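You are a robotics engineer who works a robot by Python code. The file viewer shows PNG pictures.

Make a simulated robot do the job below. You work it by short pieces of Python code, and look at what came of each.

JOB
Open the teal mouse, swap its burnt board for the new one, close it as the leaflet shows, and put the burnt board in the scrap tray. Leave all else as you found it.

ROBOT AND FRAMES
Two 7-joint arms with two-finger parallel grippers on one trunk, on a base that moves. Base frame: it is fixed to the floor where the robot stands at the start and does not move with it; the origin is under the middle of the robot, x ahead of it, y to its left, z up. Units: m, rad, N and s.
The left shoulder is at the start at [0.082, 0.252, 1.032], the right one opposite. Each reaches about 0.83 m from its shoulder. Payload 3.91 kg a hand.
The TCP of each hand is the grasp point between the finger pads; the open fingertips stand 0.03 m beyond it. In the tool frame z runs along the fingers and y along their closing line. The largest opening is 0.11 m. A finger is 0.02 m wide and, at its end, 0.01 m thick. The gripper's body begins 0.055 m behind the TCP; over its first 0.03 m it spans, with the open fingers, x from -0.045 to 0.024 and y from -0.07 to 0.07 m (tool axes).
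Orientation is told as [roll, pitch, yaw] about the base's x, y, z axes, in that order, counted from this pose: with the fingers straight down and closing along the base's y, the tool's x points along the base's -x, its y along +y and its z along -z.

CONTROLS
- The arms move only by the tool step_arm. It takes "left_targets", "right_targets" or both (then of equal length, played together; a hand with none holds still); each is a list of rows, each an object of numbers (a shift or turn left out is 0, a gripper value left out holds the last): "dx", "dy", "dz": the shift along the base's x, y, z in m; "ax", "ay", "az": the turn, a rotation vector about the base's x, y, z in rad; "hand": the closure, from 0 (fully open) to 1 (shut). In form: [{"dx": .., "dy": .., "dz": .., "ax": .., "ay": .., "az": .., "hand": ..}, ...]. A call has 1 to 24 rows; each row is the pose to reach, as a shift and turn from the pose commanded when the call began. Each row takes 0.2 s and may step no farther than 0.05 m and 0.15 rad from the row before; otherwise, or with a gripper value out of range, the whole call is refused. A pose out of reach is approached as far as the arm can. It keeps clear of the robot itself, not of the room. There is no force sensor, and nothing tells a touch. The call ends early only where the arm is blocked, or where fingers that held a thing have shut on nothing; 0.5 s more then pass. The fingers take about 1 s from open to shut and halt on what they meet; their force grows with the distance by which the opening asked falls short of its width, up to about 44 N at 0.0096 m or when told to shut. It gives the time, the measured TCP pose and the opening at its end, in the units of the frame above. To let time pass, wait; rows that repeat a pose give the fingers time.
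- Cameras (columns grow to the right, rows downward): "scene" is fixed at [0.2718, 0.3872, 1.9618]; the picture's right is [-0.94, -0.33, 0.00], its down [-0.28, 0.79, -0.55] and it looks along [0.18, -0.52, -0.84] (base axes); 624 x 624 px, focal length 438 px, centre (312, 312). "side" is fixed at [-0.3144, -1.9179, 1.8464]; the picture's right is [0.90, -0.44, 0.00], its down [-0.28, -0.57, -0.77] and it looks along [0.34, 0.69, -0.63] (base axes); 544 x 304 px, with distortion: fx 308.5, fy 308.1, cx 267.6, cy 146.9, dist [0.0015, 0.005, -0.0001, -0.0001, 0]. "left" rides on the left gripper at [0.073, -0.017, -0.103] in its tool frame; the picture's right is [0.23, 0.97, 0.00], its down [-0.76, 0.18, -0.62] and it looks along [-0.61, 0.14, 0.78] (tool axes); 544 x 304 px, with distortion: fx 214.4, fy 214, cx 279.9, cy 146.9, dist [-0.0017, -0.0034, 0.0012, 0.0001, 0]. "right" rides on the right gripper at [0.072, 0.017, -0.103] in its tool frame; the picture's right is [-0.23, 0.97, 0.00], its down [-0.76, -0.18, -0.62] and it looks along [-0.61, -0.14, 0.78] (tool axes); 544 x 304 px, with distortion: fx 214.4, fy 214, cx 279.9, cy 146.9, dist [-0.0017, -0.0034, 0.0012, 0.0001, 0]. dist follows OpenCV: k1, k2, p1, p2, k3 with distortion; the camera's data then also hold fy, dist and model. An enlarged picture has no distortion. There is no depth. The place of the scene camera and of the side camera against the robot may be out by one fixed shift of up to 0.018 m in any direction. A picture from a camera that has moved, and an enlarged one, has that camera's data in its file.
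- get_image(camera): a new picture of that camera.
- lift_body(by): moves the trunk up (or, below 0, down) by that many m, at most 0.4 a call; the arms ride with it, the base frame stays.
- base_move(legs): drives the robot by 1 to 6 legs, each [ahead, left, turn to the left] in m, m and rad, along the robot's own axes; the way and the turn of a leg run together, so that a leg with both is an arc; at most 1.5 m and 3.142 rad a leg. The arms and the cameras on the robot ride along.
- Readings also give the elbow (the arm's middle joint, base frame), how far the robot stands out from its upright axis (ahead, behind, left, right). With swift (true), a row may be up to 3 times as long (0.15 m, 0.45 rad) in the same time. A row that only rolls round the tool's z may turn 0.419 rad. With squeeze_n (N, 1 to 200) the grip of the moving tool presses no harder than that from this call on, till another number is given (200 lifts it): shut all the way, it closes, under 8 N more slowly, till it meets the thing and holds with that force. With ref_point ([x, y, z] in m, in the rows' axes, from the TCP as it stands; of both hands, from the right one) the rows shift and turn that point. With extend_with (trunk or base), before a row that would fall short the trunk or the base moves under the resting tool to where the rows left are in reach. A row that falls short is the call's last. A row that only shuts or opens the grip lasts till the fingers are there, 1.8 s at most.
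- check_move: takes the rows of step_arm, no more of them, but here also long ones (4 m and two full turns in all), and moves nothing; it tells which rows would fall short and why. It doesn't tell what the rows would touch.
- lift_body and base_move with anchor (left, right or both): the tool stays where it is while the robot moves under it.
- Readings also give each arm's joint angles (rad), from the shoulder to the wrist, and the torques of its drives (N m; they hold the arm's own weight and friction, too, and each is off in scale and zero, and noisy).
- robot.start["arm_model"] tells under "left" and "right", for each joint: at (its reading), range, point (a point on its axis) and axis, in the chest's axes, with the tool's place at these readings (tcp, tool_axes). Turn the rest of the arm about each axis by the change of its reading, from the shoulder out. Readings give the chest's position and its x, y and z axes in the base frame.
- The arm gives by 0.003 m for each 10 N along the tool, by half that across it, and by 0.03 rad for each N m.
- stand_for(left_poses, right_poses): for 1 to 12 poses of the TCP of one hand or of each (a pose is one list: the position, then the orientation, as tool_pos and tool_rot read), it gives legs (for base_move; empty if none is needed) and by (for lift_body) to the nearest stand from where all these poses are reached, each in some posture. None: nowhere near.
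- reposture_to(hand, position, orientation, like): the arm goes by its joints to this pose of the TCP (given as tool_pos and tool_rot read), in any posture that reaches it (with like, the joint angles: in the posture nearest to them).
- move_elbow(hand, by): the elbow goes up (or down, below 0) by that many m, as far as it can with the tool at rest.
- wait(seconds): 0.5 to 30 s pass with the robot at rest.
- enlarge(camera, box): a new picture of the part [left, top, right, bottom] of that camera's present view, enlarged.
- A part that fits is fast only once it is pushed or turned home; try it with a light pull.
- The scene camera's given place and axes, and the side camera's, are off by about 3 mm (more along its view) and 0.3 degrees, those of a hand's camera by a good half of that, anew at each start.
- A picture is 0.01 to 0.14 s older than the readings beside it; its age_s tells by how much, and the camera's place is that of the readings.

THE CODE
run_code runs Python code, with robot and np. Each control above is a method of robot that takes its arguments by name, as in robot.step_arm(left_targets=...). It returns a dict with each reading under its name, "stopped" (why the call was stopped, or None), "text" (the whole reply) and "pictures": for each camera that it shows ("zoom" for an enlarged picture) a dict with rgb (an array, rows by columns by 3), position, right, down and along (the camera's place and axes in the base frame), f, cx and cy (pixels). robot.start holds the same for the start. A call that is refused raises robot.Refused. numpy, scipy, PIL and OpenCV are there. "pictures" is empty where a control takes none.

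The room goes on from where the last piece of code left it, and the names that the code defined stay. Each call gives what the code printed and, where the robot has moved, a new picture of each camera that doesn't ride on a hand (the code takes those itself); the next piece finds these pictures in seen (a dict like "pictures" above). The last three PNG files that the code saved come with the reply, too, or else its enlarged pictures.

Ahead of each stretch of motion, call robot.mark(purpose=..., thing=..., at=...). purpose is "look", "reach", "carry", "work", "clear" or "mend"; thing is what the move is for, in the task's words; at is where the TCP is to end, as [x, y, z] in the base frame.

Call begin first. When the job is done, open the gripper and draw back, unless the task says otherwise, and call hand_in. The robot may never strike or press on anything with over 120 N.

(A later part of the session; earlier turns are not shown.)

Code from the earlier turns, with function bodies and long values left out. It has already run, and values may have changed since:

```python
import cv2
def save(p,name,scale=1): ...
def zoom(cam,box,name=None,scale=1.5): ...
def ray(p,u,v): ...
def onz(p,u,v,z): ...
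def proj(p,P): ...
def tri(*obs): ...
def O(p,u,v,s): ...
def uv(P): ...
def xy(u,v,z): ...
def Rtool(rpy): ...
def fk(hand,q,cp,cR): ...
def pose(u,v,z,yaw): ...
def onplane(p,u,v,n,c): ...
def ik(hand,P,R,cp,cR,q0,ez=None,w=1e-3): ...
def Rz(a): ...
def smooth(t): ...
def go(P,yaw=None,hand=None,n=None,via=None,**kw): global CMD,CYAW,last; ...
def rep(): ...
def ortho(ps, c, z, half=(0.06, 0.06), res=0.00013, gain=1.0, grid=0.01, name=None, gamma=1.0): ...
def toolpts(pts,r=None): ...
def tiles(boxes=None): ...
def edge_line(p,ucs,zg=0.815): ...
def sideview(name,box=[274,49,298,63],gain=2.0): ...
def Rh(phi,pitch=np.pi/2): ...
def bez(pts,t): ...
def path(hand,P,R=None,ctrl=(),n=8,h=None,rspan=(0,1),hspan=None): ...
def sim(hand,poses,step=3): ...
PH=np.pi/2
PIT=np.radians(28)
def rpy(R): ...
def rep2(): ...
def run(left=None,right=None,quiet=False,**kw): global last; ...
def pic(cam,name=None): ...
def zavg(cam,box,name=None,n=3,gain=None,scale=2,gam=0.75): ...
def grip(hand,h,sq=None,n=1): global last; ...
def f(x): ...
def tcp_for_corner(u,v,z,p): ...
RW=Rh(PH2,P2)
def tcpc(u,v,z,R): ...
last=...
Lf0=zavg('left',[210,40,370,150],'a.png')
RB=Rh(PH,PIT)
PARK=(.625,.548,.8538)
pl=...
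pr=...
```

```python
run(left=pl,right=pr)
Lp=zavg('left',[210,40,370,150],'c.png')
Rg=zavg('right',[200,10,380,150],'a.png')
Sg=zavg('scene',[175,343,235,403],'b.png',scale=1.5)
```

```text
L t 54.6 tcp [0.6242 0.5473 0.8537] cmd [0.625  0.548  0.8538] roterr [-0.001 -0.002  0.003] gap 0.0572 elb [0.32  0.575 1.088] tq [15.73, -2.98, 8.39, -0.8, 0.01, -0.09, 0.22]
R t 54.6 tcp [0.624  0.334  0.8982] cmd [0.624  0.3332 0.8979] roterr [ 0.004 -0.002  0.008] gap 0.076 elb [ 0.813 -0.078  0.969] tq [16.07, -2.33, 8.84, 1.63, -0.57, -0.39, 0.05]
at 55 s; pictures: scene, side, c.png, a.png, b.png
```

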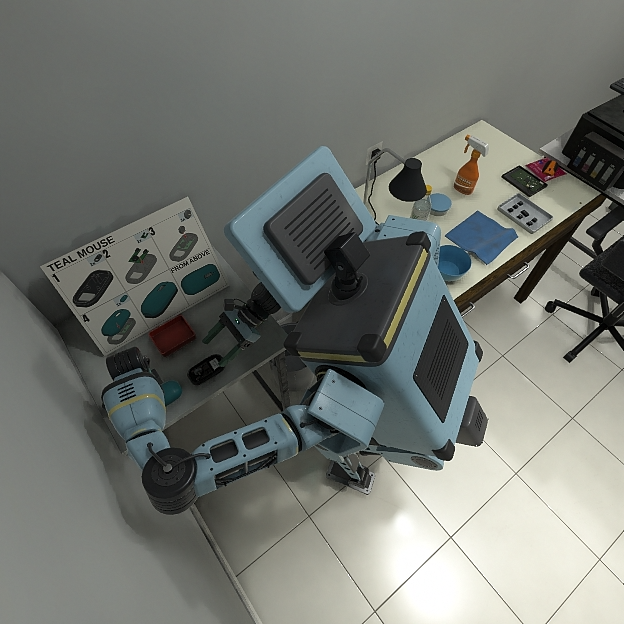

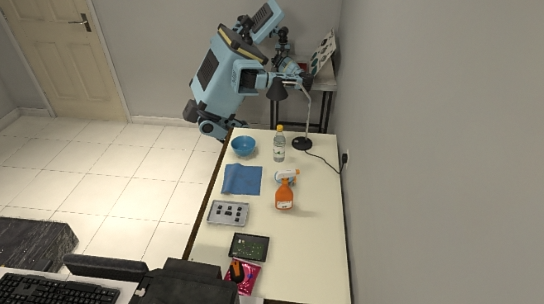

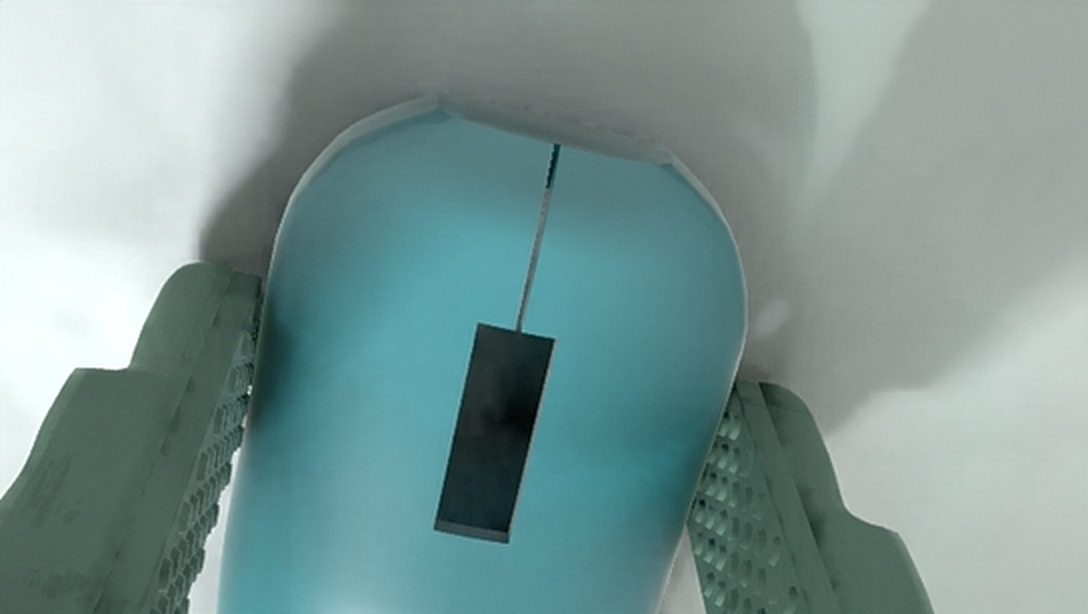

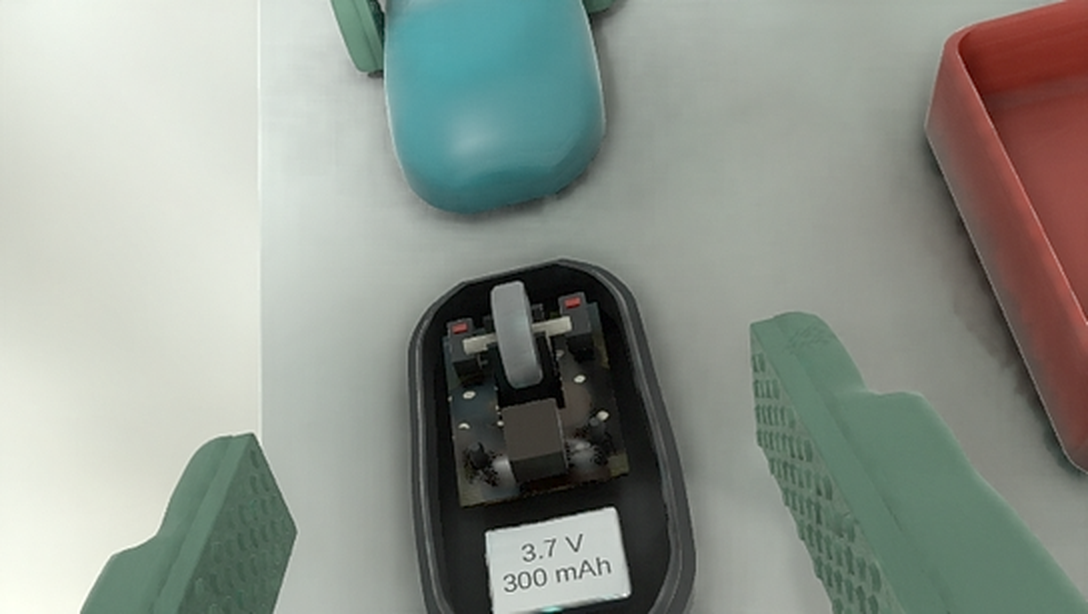

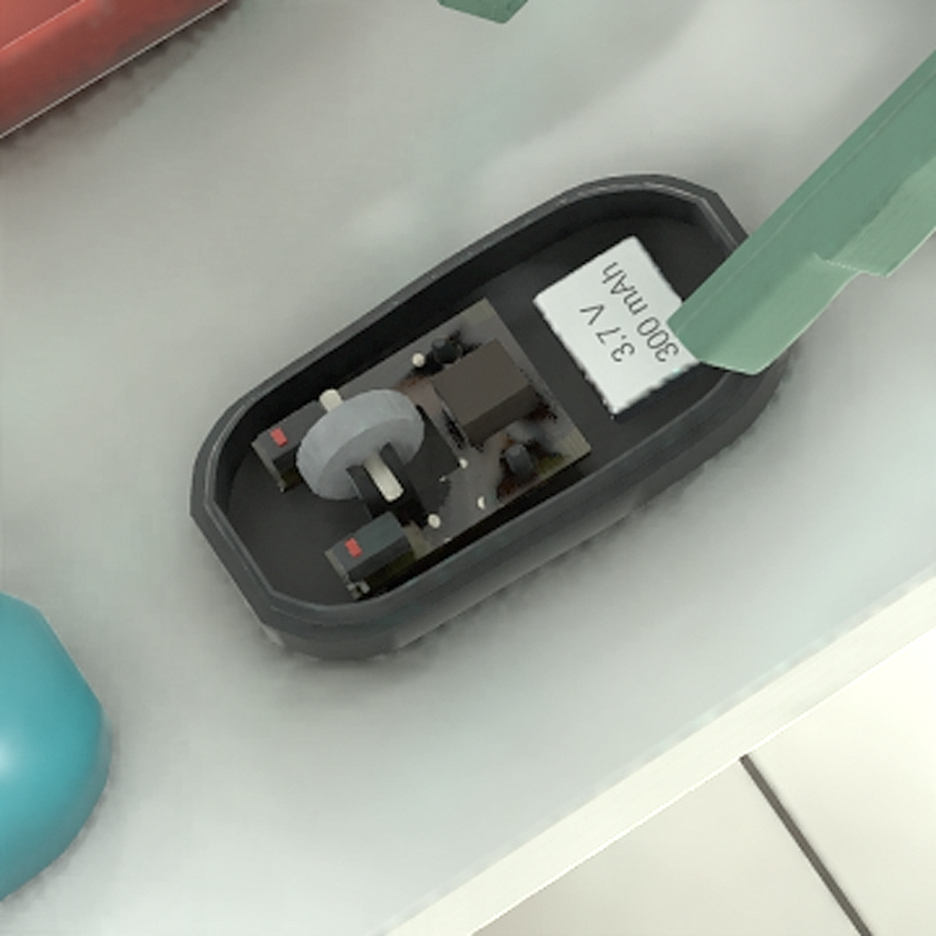

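```python
Rg1=zavg('right',[255,68,345,118],'a.png',n=5,gain=1.6,gam=0.55)
Rg2=zavg('right',[255,92,345,142],'b.png',n=5,gain=1.6,gam=0.55)
Sg1=zavg('scene',[187,356,217,386],'c.png',n=5,gain=1.5,gam=0.55,scale=1.5)
```

```text
at 55 s; pictures: a.png, b.png, c.png
```

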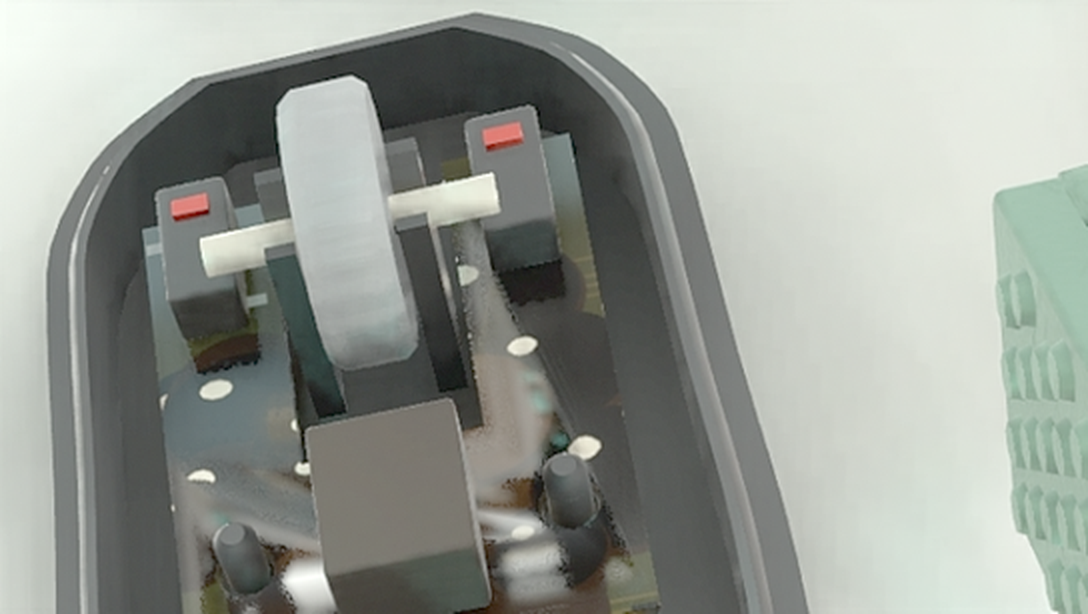

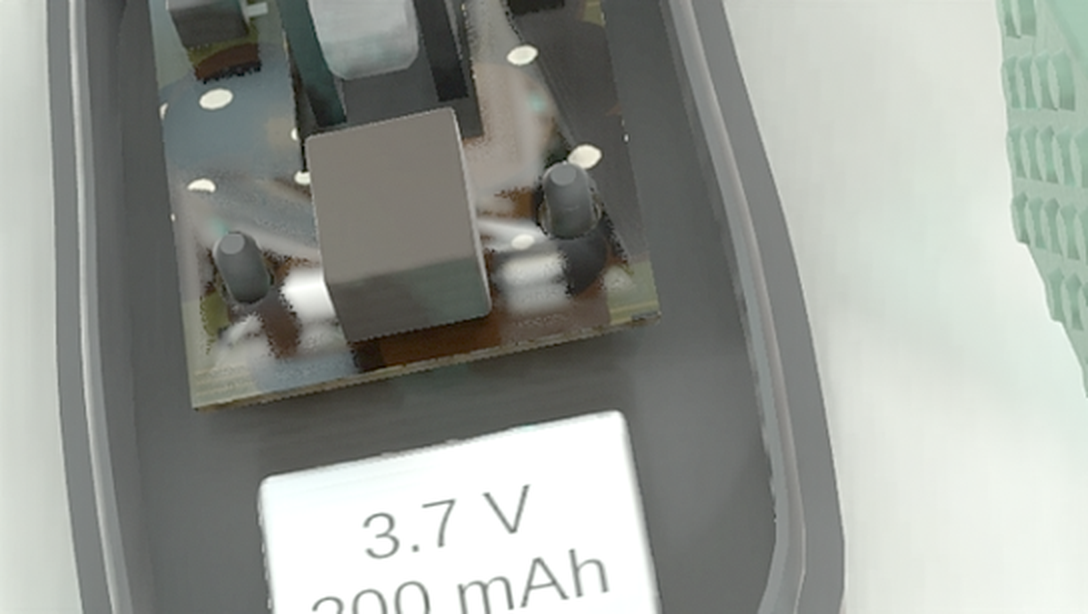

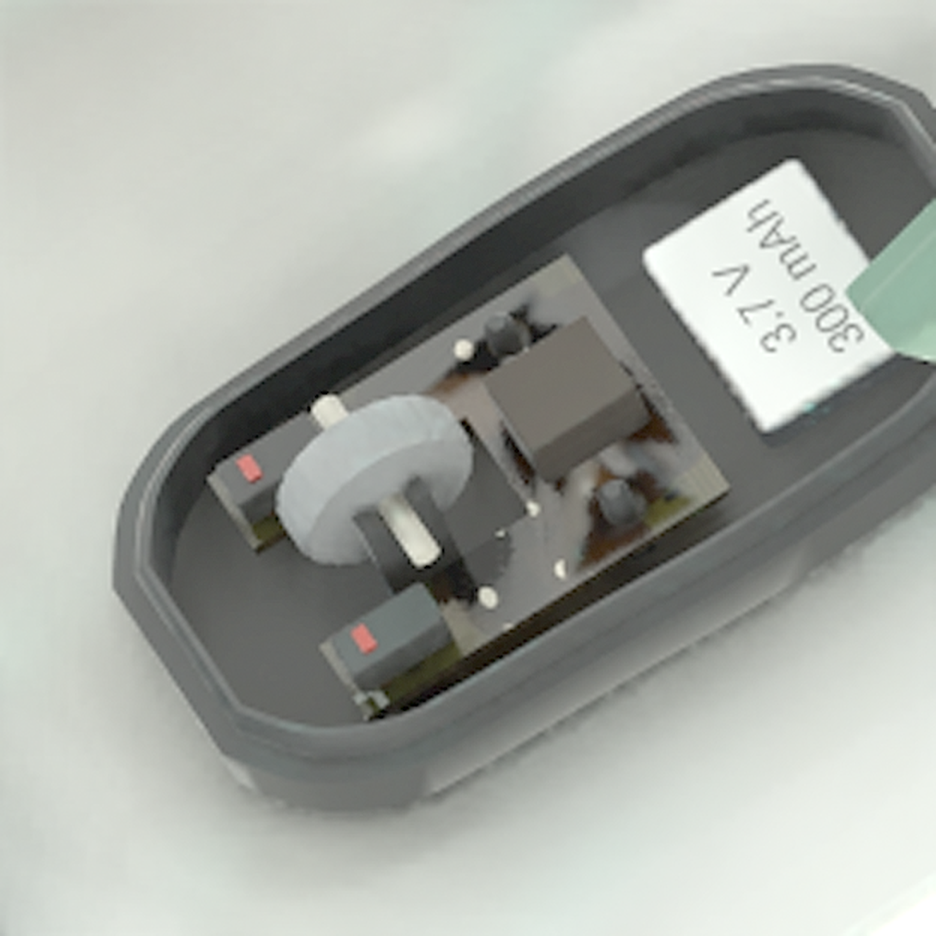

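```python
ZS=0.8295
a=[onz(Rg1,193/2,79/2,ZS),onz(Rg1,476/2,13/2,ZS)]; print([uv(x) for x in a])
def shifted(p,d): q=dict(p); q['position']=p['position']+d; return q
d0=np.array([0,0,ZS-0.8369]); q=shifted(Sg1,d0)
b=[onz(q,222/1.5,750/1.5,ZS),onz(q,113/1.5,585/1.5,ZS)]
dSL=d0+np.mean(a,0)-np.mean(b,0); print(dSL,[uv(x) for x in b]); q=shifted(Sg1,dSL)
for nm,p,r_,s_ in [('btnL',Rg1,(189,204),(363,638)),('btnR',Rg1,(502,133),(249,467)),('pegL',Rg1,(232,532),(612,490)),('pegR',Rg1,(564,465),(499,325)),
  ('cube fl',Rg1,(305,428),(533,449)),('cube fr',Rg1,(454,397),(482,373)),('cube rl',Rg1,(326,577),(637,389)),('cube rr',Rg1,(481,544),(584,316)),
  ('brd rl',Rg2,(193,404),(728,489)),('brd rr',Rg2,(661,313),(567,256)),('brd fl',Rg1,(143,229),(368,716)),('brd fr',Rg1,(570,133),(207,478)),
  ('axleL',Rg1,(204,258),(428,556)),('axleR',Rg1,(496,192),(324,406)),('forkL f',Rg1,(256,173),(364,530))]:
    X,e=tri(O(p,*r_,2),O(q,*s_,1.5)); print(nm,uv(X),round(e[0],4))
```

```text
[array([0.6125, 0.4448, 0.8295]), array([0.6389, 0.445 , 0.8295])]
[ 0.004   0.0055 -0.0074] [array([0.6124, 0.4381, 0.8295]), array([0.6385, 0.4382, 0.8295])]
btnL [0.612  0.4253 0.8357] 0.0
btnR [0.6393 0.4254 0.8357] 0.0002
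pegL [0.6123 0.3928 0.8335] 0.0001
pegR [0.6396 0.393  0.8331] 0.0004
cube fl [0.6199 0.398  0.8383] 0.0001
cube fr [0.6321 0.3979 0.8384] 0.0002
cube rl [0.62   0.3844 0.8373] 0.0002
cube rr [0.6323 0.3847 0.837 ] 0.0003
brd rl [0.6069 0.3814 0.8285] 0.0
brd rr [0.6454 0.3816 0.8281] 0.0003
brd fl [0.6065 0.4293 0.8292] 0.0
brd fr [0.645  0.4297 0.8288] 0.0003
axleL [0.6137 0.4146 0.8412] 0.0001
axleR [0.6381 0.4149 0.841 ] 0.0002
forkL f [0.6192 0.4191 0.8446] 0.0002
at 55 s; pictures: none, as the robot has not moved
```

```python
robot.mark(purpose='clear',thing='shell of the teal mouse',at=[float(x) for x in xy(.625,.548,.895)])
grip('left',0.35)
Lp1=zavg('left',[210,40,370,150])
robot.mark(purpose='reach',thing='wheel and base of the teal mouse',at=[float(x) for x in xy(.626,.415,.875)])
pl=path('left',(.626,.415,.889),ctrl=[(.625,.548,.905),(.625,.548,.92),(.626,.415,.915),(.626,.415,.90)],n=14,h=0.80,hspan=0.42)
pr=path('right',tcpc(.6262,.372,.8232,RB),ctrl=[tcpc(.6262,.365,.85,RB)],n=14)
print(robot.check_move(left_targets=pl[0],right_targets=pr[0])['text'])
run(left=pl,right=pr)
Lh=zavg('left',[215,30,355,130],'c.png',gain=1.6,gam=.55)
Rh1=zavg('right',[190,30,380,160],'a.png',gain=1.6,gam=.55)
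```

```text
L t 55.2 tcp [0.6242 0.5473 0.8536] cmd [0.625  0.548  0.8538] roterr [-0.001 -0.002  0.003] gap 0.0713 elb [0.32  0.575 1.088] tq [16.34, -3.15, 8.07, -1.11, 0.08, 0.0, 0.16]
R t 55.2 tcp [0.6239 0.3339 0.8983] cmd [0.624  0.3332 0.8979] roterr [ 0.004 -0.001  0.008] gap 0.076 elb [ 0.813 -0.078  0.969] tq [16.22, -1.97, 8.49, 1.59, -0.48, -0.43, 0.06]
every row is in reach
L t 58.4 tcp [0.6255 0.4145 0.8891] cmd [0.626 0.415 0.889] roterr [0.001 0.001 0.005] gap 0.0225 elb [0.36  0.56  1.115] tq [15.58, -3.06, 7.94, -1.4, 0.08, -0.01, 0.17]
R t 58.4 tcp [0.6263 0.3497 0.8452] cmd [0.6262 0.3502 0.8461] roterr [ 0.003 -0.002 -0.003] gap 0.076 elb [ 0.801 -0.073  0.936] tq [15.79, -2.4, 8.8, 2.61, -0.56, -0.41, 0.01]
at 58 s; pictures: scene, side, c.png, a.png
```

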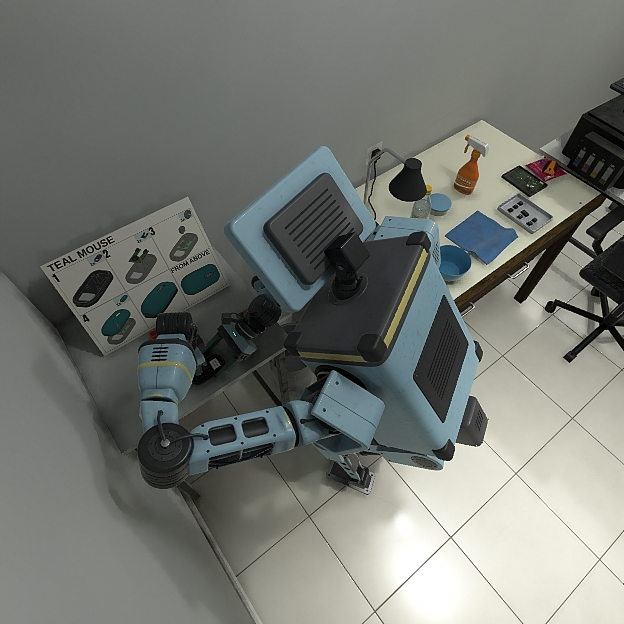

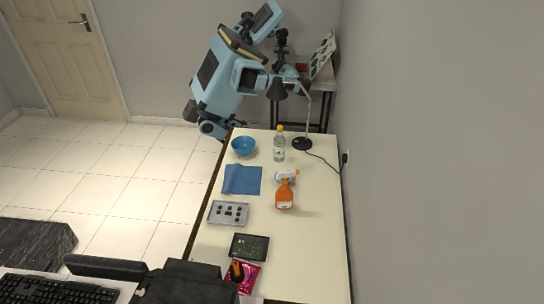

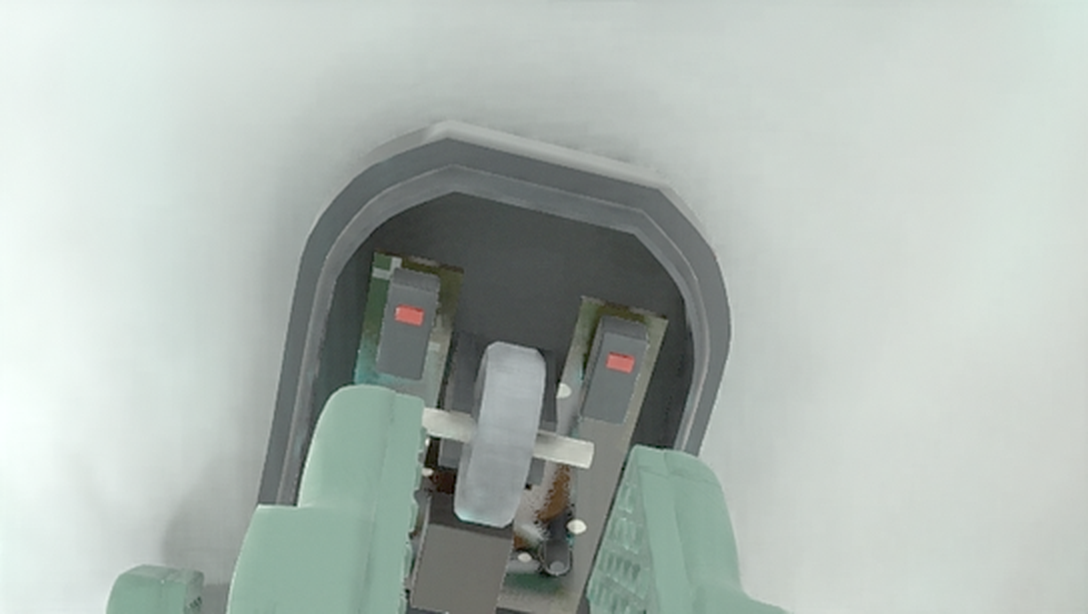

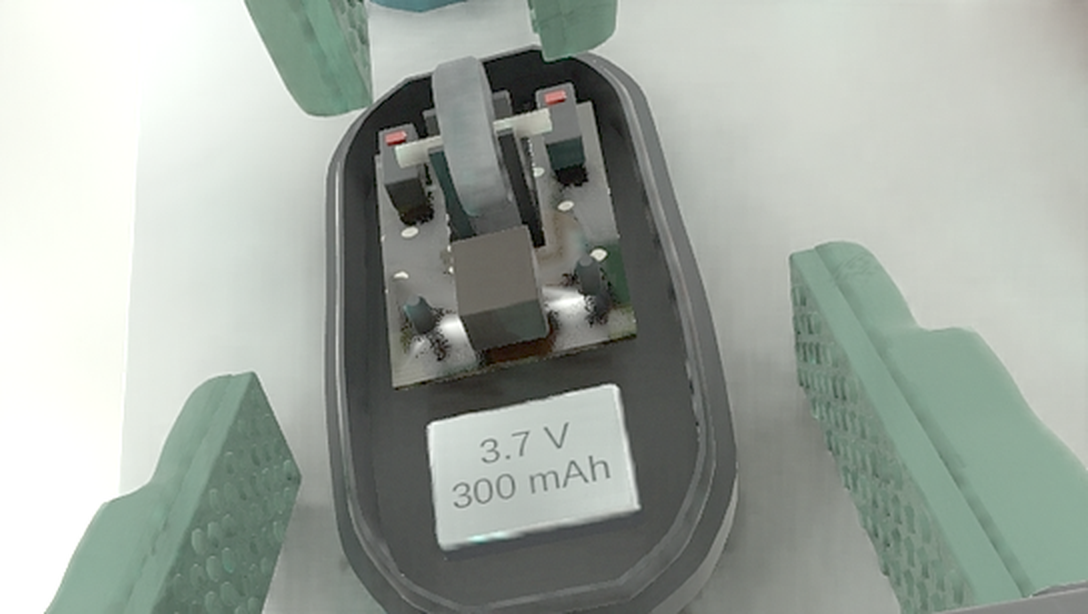

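```python
grip('right',1,25)
LB=[235,60,345,122]; RBX=[225,20,335,82]
Lh=zavg('left',LB,'c.png',gain=1.4,gam=.55)
Rh1=zavg('right',RBX,'a.png',gain=1.4,gam=.55)
def reds(p,minA=15):
    im=p['rgb'].astype(int); m=((im[...,0]-np.maximum(im[...,1],im[...,2]))>45).astype(np.uint8)
    n,lab,st,cen=cv2.connectedComponentsWithStats(m)
    return sorted([tuple(cen[i]+0.5) for i in range(1,n) if minA<st[i,4]<1500])
a=reds(Lh);b=reds(Rh1);print(a,b)
for i in range(2):
    X,e=tri((Lh,*a[i]),(Rh1,*b[i]));print(uv(X),e,uv(onz(Lh,*a[i],X[2])),uv(onz(Rh1,*b[i],X[2])))
```

```text
L t 59.9 tcp [0.6255 0.4145 0.8892] cmd [0.626 0.415 0.889] roterr [0.001 0.001 0.005] gap 0.0225 elb [0.36  0.56  1.115] tq [15.88, -2.84, 7.87, -1.32, 0.02, 0.01, 0.25]
R t 59.9 tcp [0.6265 0.3497 0.8452] cmd [0.6262 0.3502 0.8461] roterr [ 0.003 -0.002 -0.003] gap 0.058 elb [ 0.801 -0.073  0.936] tq [15.53, -2.36, 9.57, 2.53, -0.49, -0.46, 0.16]
[(np.float64(156.1860465116279), np.float64(98.14341085271317)), (np.float64(326.04918032786884), np.float64(138.40573770491804))] [(np.float64(153.40526315789472), np.float64(181.02105263157895)), (np.float64(320.9075829383886), np.float64(139.5616113744076))]
[0.6138 0.4273 0.8361] [0.00043801530285539575, 0.00043801530285534875] [0.6134 0.4272 0.8361] [0.6143 0.4273 0.8361]
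[0.641  0.4271 0.8361] [0.0006832608267230179, 0.0006832608267231577] [0.6403 0.427  0.8361] [0.6416 0.4273 0.8361]
at 60 s; pictures: scene, side, c.png, a.png
```

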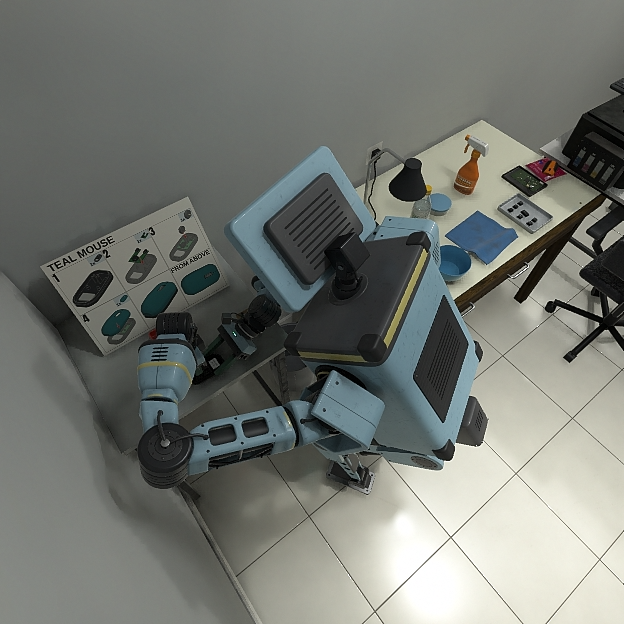

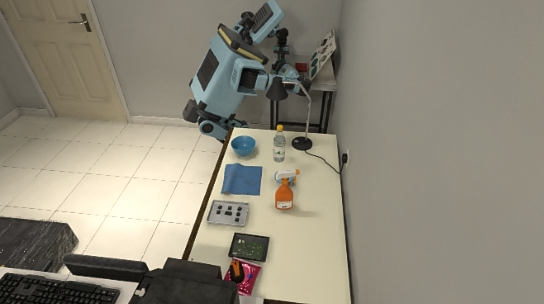

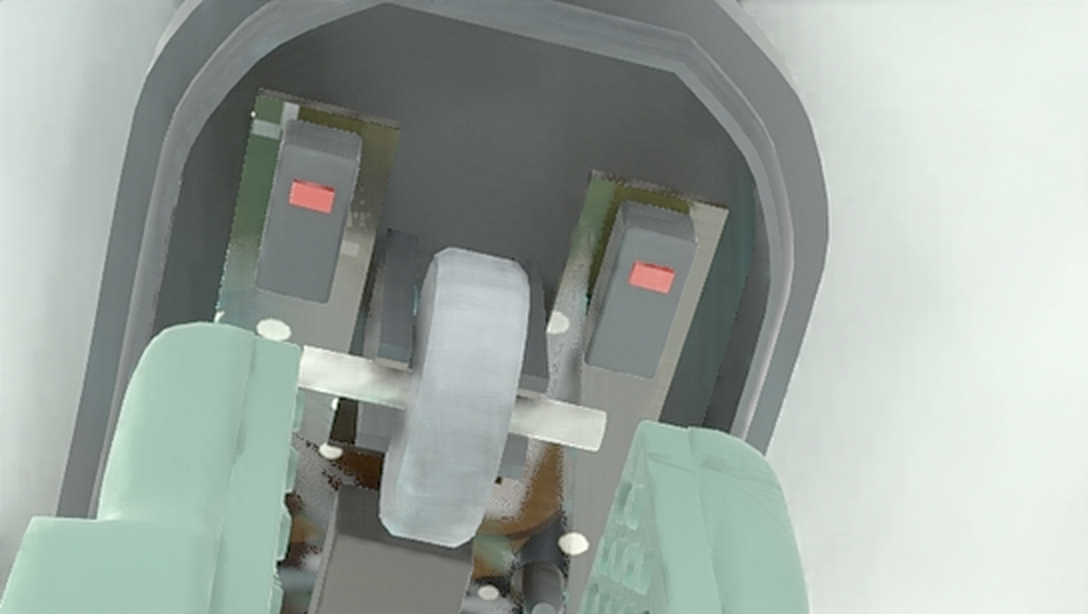

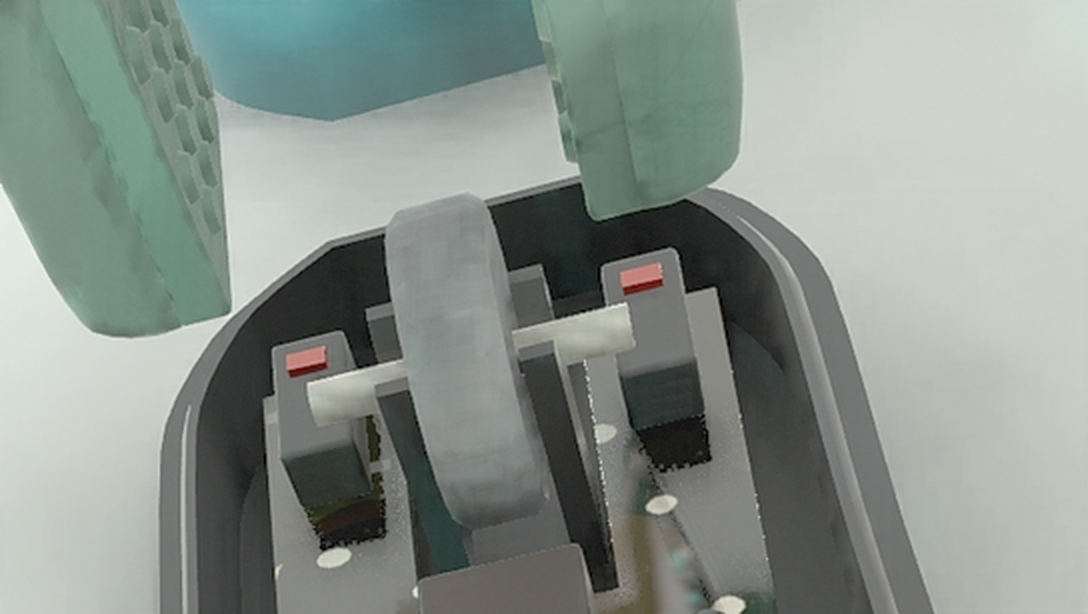

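```python
for nm,l,r_ in [('axleR',(602,430),(631,324)),('forkR front outer top',(547,393),(542,263)),('forkL front outer top',(377,358),(366,308)),('forkR rear outer top',(526,479),(554,353)),('forkL rear outer',(355,445),(378,396)),('cube fr',(473,522),(582,543)),('cube fl',(336,491),(417,579))]:
    X,e=tri(O(Lh,*l,2),O(Rh1,*r_,2)); print(nm,uv(X),round(e[0],4))
tz=last['left_tool_pos'][2]-.03
print('tips L cam',uv(onz(Lh,301/2,346/2,tz)),uv(onz(Lh,640/2,419/2,tz)))
print('tips R cam',uv(onz(Rh1,232/2,315/2,tz)),uv(onz(Rh1,591/2,222/2,tz)))
print(uv(onz(Rh1,310/2,405/2,.8412)),uv(onz(Rh1,631/2,324/2,.8412)))
```

```text
axleR [0.6397 0.4164 0.8419] 0.0007
forkR front outer top [0.6341 0.4202 0.8458] 0.0008
forkL front outer top [0.6208 0.4201 0.8459] 0.0006
forkR rear outer top [0.6342 0.4123 0.8449] 0.0004
forkL rear outer [0.6208 0.4122 0.845 ] 0.0007
cube fr [0.6329 0.4028 0.8357] 0.001
cube fl [0.6207 0.403  0.8359] 0.0005
tips L cam [0.6141 0.4258 0.8592] [0.6379 0.426  0.8592]
tips R cam [0.615  0.4072 0.8592] [0.6394 0.4074 0.8592]
[0.6154 0.4172 0.8412] [0.6403 0.4174 0.8412]
at 60 s; pictures: none, as the robot has not moved
```

```python
run(left=path('left',(.6268,.415,.8755),n=4))
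Lh2=zavg('left',LB,gain=1.4,gam=.55); Rh2=zavg('right',RBX,'b.png',gain=1.4,gam=.55)
grip('left',1,20)
LB2=[235,75,345,137]
Lh3=zavg('left',LB2,'c.png',gain=1.4,gam=.55)
Rh3=zavg('right',RBX,'a.png',gain=1.4,gam=.55)
```

```text
L t 61.0 tcp [0.6262 0.4144 0.8749] cmd [0.6268 0.415  0.8755] roterr [0.001 0.003 0.005] gap 0.0225 elb [0.358 0.564 1.11 ] tq [15.75, -2.33, 7.63, -1.01, 0.02, -0.01, 0.22]
R t 61.0 tcp [0.6265 0.3497 0.8452] cmd [0.6262 0.3502 0.8461] roterr [ 0.003 -0.002 -0.003] gap 0.058 elb [ 0.797 -0.076  0.932] tq [16.19, -2.81, 8.76, 1.81, -0.47, -0.36, 0.01]
L t 62.5 tcp [0.6261 0.4145 0.8749] cmd [0.6268 0.415  0.8755] roterr [0.001 0.001 0.005] gap 0.0129 elb [0.358 0.564 1.11 ] tq [16.02, -2.7, 7.93, -1.35, 0.05, -0.03, 0.18]
R t 62.5 tcp [0.6265 0.3497 0.8452] cmd [0.6262 0.3502 0.8461] roterr [ 0.003 -0.002 -0.003] gap 0.058 elb [ 0.798 -0.073  0.935] tq [16.07, -2.17, 8.65, 2.37, -0.54, -0.44, 0.04]
at 63 s; pictures: scene, side, b.png, c.png, a.png
```

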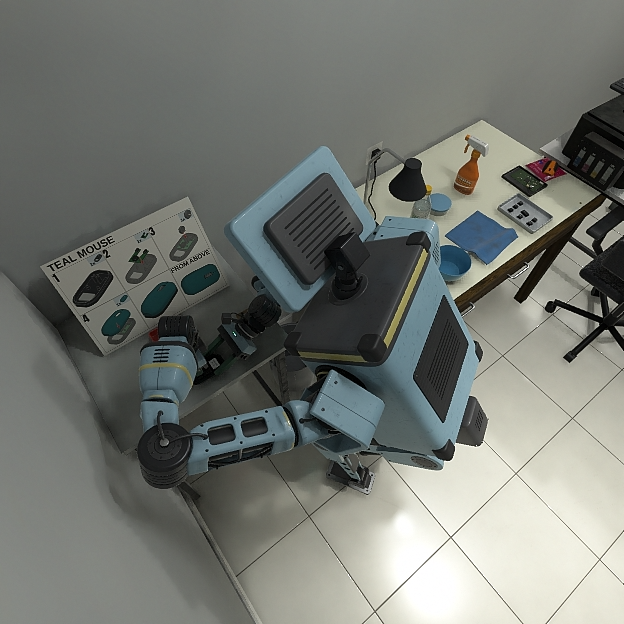

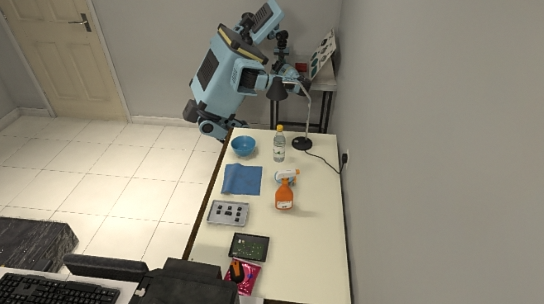

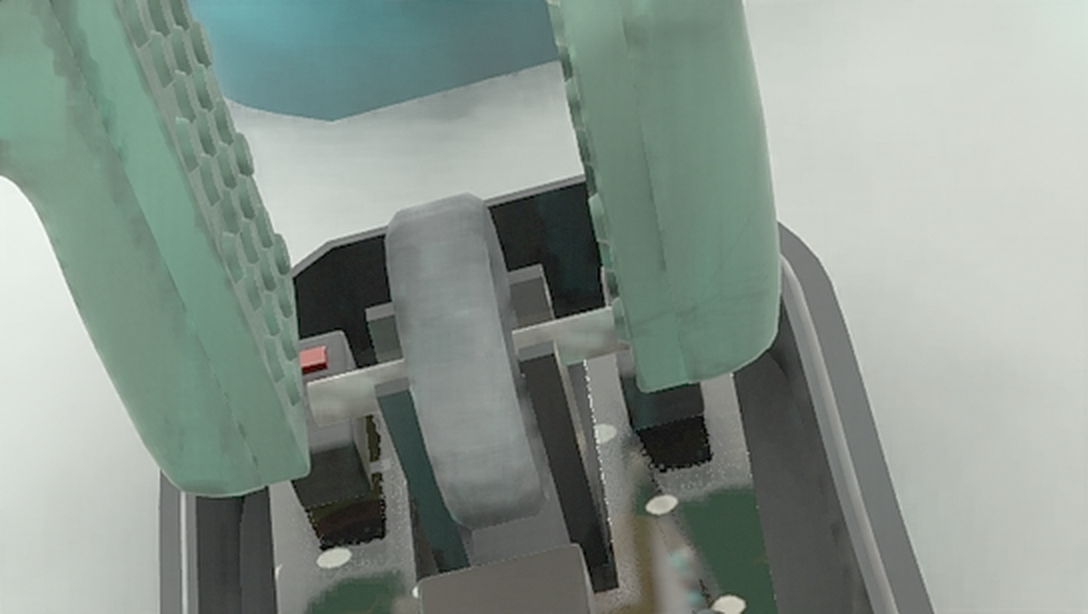

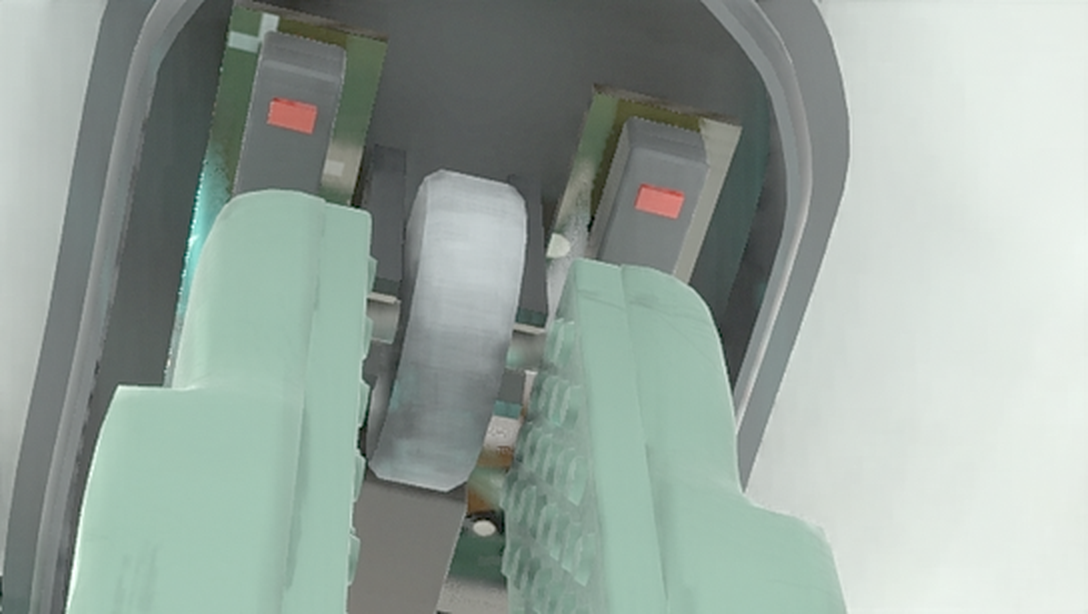

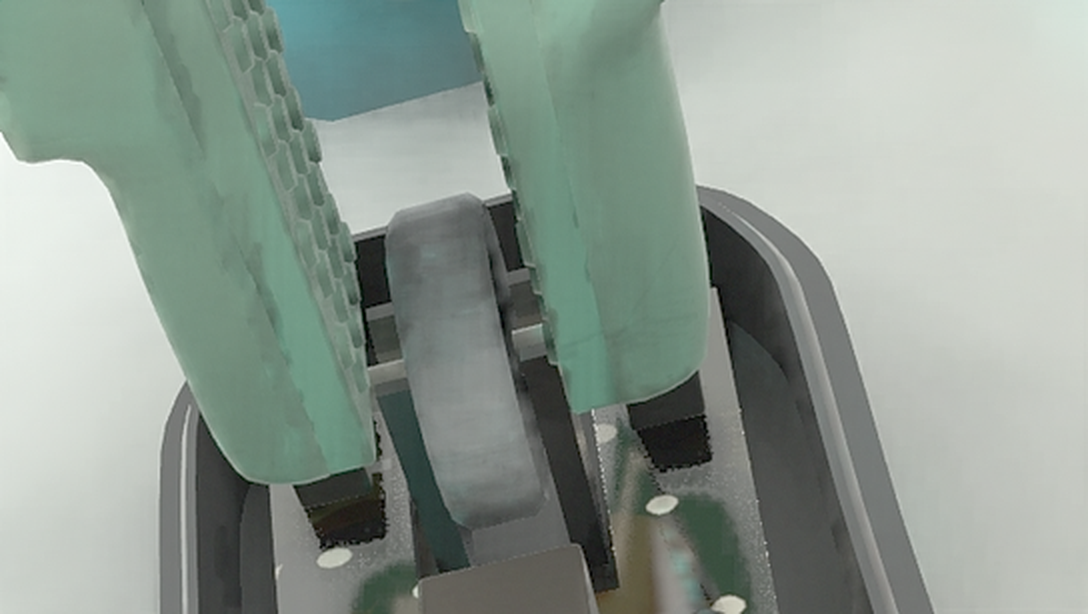

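```python
robot.mark(purpose='mend',thing='wheel of the teal mouse',at=[float(x) for x in xy(.6268,.415,.8775)])
grip('left',0.84)
run(left=path('left',(.6268,.415,.8775),n=2))
grip('left',1,20)
Lh3=zavg('left',LB2,'c.png',gain=1.4,gam=.55)
Rh3=zavg('right',RBX,'a.png',gain=1.4,gam=.55)
```

```text
L t 63.1 tcp [0.6261 0.4145 0.8748] cmd [0.6268 0.415  0.8755] roterr [0.001 0.001 0.005] gap 0.0178 elb [0.358 0.564 1.11 ] tq [16.08, -2.64, 7.86, -1.52, 0.1, 0.03, 0.2]
R t 63.1 tcp [0.6265 0.3497 0.8452] cmd [0.6262 0.3502 0.8461] roterr [ 0.003 -0.002 -0.003] gap 0.058 elb [ 0.798 -0.073  0.935] tq [16.09, -2.39, 8.69, 2.27, -0.55, -0.34, 0.08]
L t 63.9 tcp [0.6269 0.4141 0.8769] cmd [0.6268 0.415  0.8775] roterr [0.001 0.001 0.005] gap 0.0178 elb [0.358 0.564 1.11 ] tq [16.42, -2.2, 7.94, -1.08, 0.06, 0.09, 0.24]
R t 63.9 tcp [0.6265 0.3497 0.8452] cmd [0.6262 0.3502 0.8461] roterr [ 0.003 -0.002 -0.003] gap 0.058 elb [ 0.798 -0.073  0.935] tq [16.25, -2.7, 8.95, 2.56, -0.54, -0.3, 0.05]
L t 65.0 tcp [0.6268 0.414  0.877 ] cmd [0.6268 0.415  0.8775] roterr [0.001 0.001 0.005] gap 0.0056 elb [0.358 0.564 1.11 ] tq [16.09, -2.73, 7.79, -1.31, 0.03, 0.0, 0.19]
R t 65.0 tcp [0.6266 0.3496 0.8452] cmd [0.6262 0.3502 0.8461] roterr [ 0.003 -0.002 -0.003] gap 0.058 elb [ 0.8   -0.075  0.936] tq [16.29, -3.41, 8.36, 2.42, -0.54, -0.39, 0.05]
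at 65 s; pictures: scene, side, c.png, a.png
```

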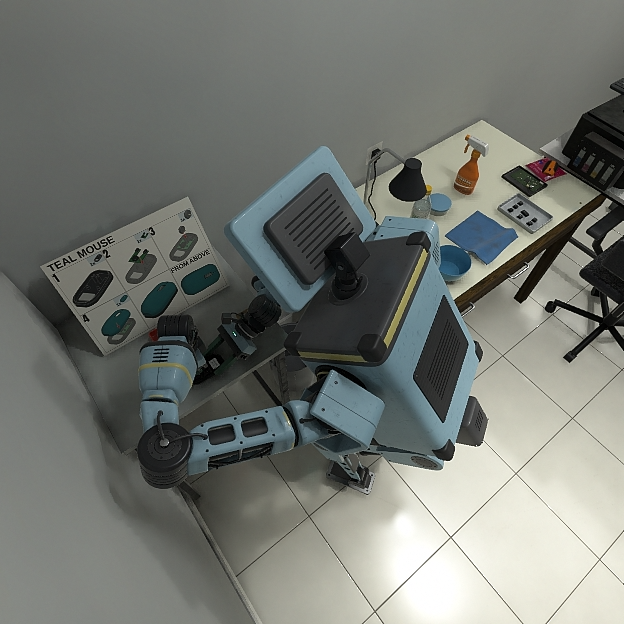

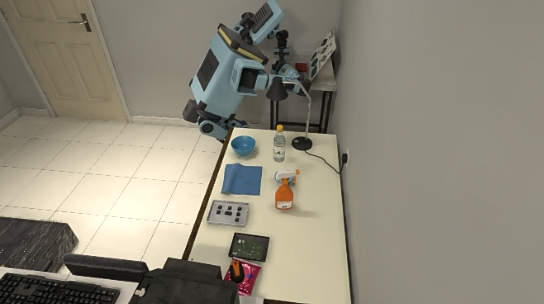

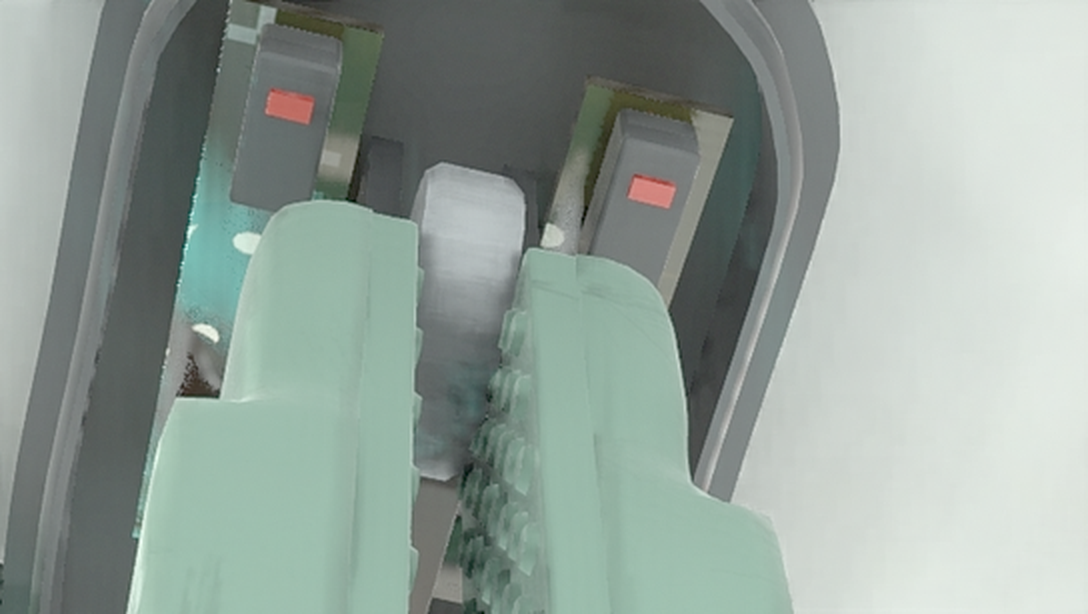

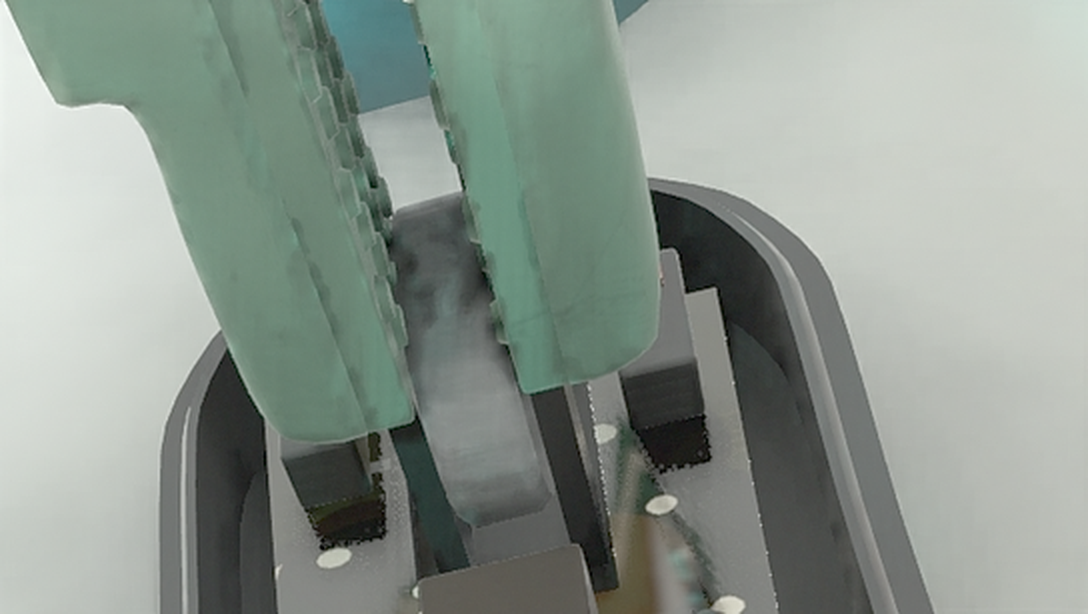

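```python
WH_REF=dict(L=Lh3,R=Rh3,rd=last)
robot.mark(purpose='work',thing='wheel of the teal mouse',at=[float(x) for x in xy(.6268,.415,.888)])
run(left=path('left',(.6268,.415,.888),n=6))
Lh4=zavg('left',LB2,'c.png',gain=1.4,gam=.55)
Rh4=zavg('right',RBX,'a.png',gain=1.4,gam=.55)
```

```text
L t 66.5 tcp [0.6276 0.4149 0.8879] cmd [0.6268 0.415  0.888 ] roterr [0.001 0.001 0.005] gap 0.0059 elb [0.357 0.56  1.115] tq [16.45, -2.12, 7.87, -1.7, 0.14, 0.07, 0.2]
R t 66.5 tcp [0.6265 0.3497 0.8452] cmd [0.6262 0.3502 0.8461] roterr [ 0.003 -0.002 -0.003] gap 0.058 elb [ 0.799 -0.072  0.936] tq [16.13, -3.0, 8.49, 2.56, -0.54, -0.39, 0.05]
at 67 s; pictures: scene, side, c.png, a.png
```

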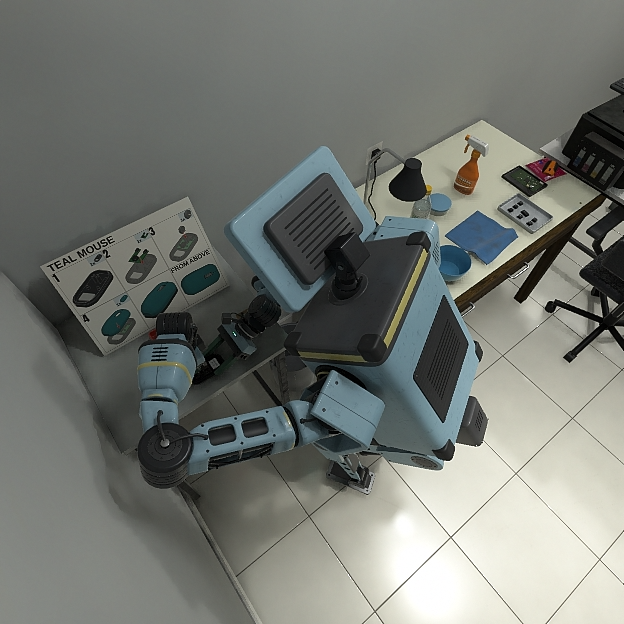

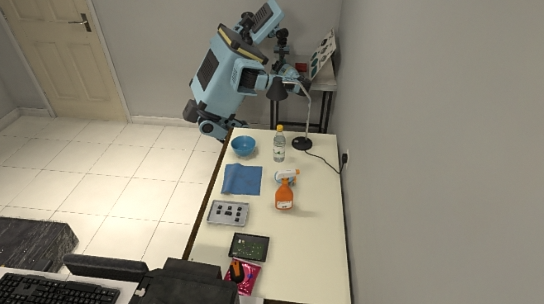

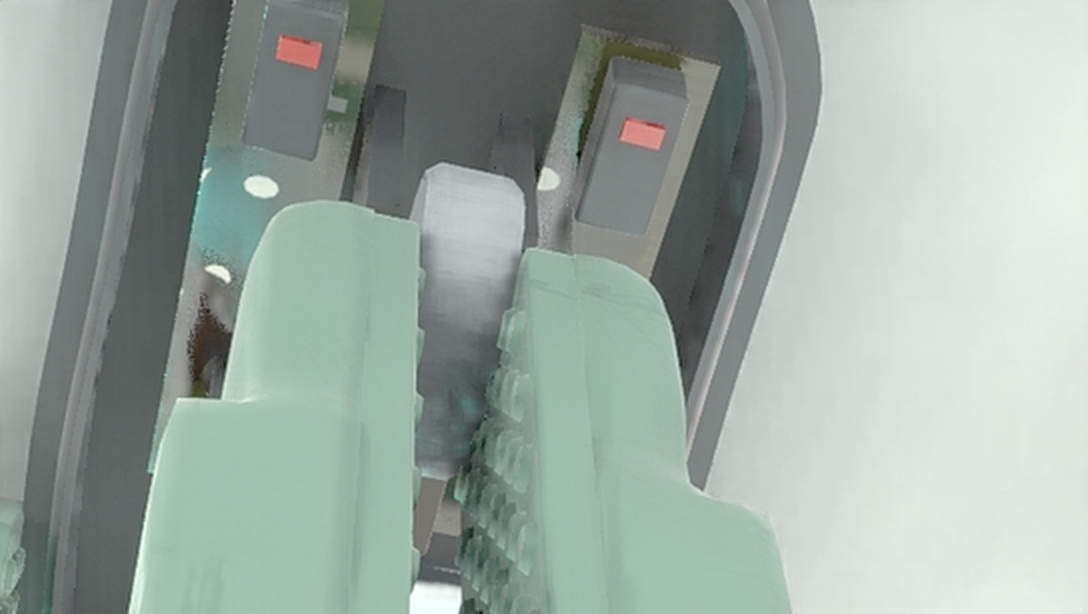

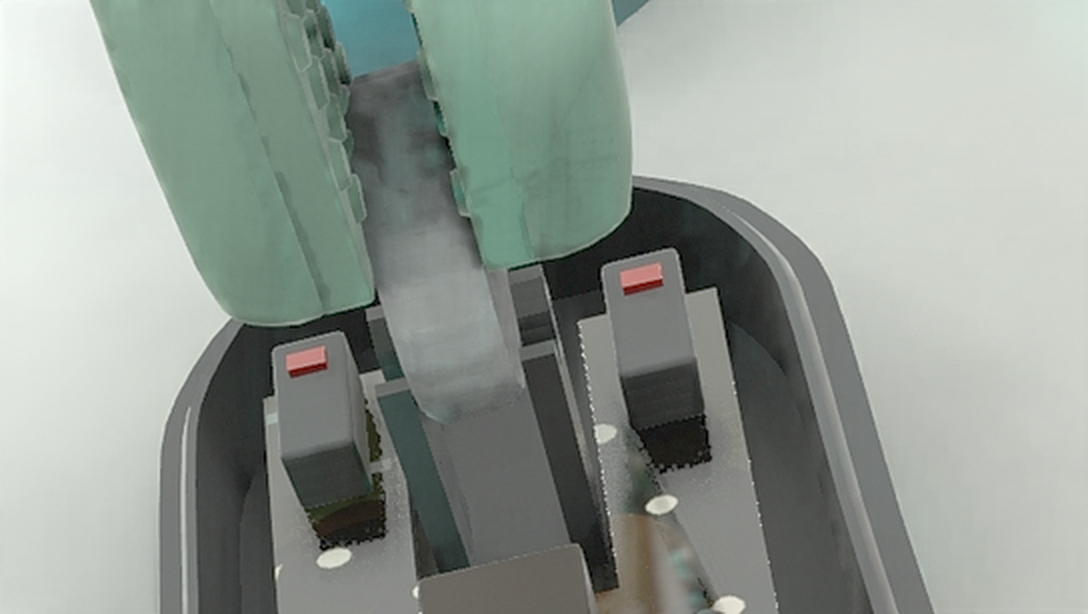

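```python
def dist_ray(p,u,v,c):
    o,d=ray(p,u/2,v/2); o=uv(o)[1:];d=uv(d)[1:];d/=np.linalg.norm(d);c=np.array(c)-o; return abs(c[0]*d[1]-c[1]*d[0])
rw=(dist_ray(Rh1,435,201,(.4173,.8412))+dist_ray(Rh1,505,521,(.4173,.8412)))/2; print('r',rw,(dist_ray(Lh,478,253,(.4162,.8412))+dist_ray(Lh,425,541,(.4162,.8412)))/2)
zw=0.8770-(0.0209-rw)+0.0002; print(zw)
WP=(.688,.455,zw)
robot.mark(purpose='carry',thing='wheel of the teal mouse',at=[float(x) for x in xy(*WP)])
pl=path('left',WP,ctrl=[(.6268,.415,.908),(.6268,.415,.912),(.688,.455,.912),(.688,.455,.89),(.688,.455,.872)],n=14)
for p,_ in pl[1]: print(uv(p))
run(left=pl)
Lw=zavg('left',LB2,'c.png',gain=1.2,gam=.8)
pc=proj(pic('right'),xy(.688,.457,.831))[0]; WB=[int(pc[0]-45),int(max(0,pc[1]-30)),int(pc[0]+45),int(max(0,pc[1]-30))+51]
Rw=zavg('right',WB,'a.png',gain=1.2,gam=.8)
```

```text
r 0.011317902141020207 0.011129659017395193
0.8676179021410202
[0.6268 0.415  0.8897]
[0.627  0.4151 0.8939]
[0.6283 0.416  0.8991]
[0.6327 0.4189 0.9037]
[0.6415 0.4246 0.9061]
[0.6539 0.4327 0.9056]
[0.667  0.4412 0.9017]
[0.6776 0.4482 0.8949]
[0.6841 0.4524 0.8868]
[0.687  0.4543 0.8791]
[0.6879 0.4549 0.8732]
[0.688  0.455  0.8697]
[0.688 0.455 0.868]
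[0.688  0.455  0.8676]
L t 69.6 tcp [0.6874 0.4551 0.8665] cmd [0.688  0.455  0.8676] roterr [0.001 0.001 0.005] gap 0.0059 elb [0.397 0.548 1.102] tq [17.76, -2.8, 7.98, -1.44, 0.0, -0.03, 0.17]
R t 69.6 tcp [0.6265 0.3497 0.8452] cmd [0.6262 0.3502 0.8461] roterr [ 0.003 -0.002 -0.003] gap 0.058 elb [ 0.8   -0.074  0.932] tq [16.12, -2.51, 8.67, 2.62, -0.52, -0.34, 0.03]
at 70 s; pictures: scene, side, c.png, a.png
```

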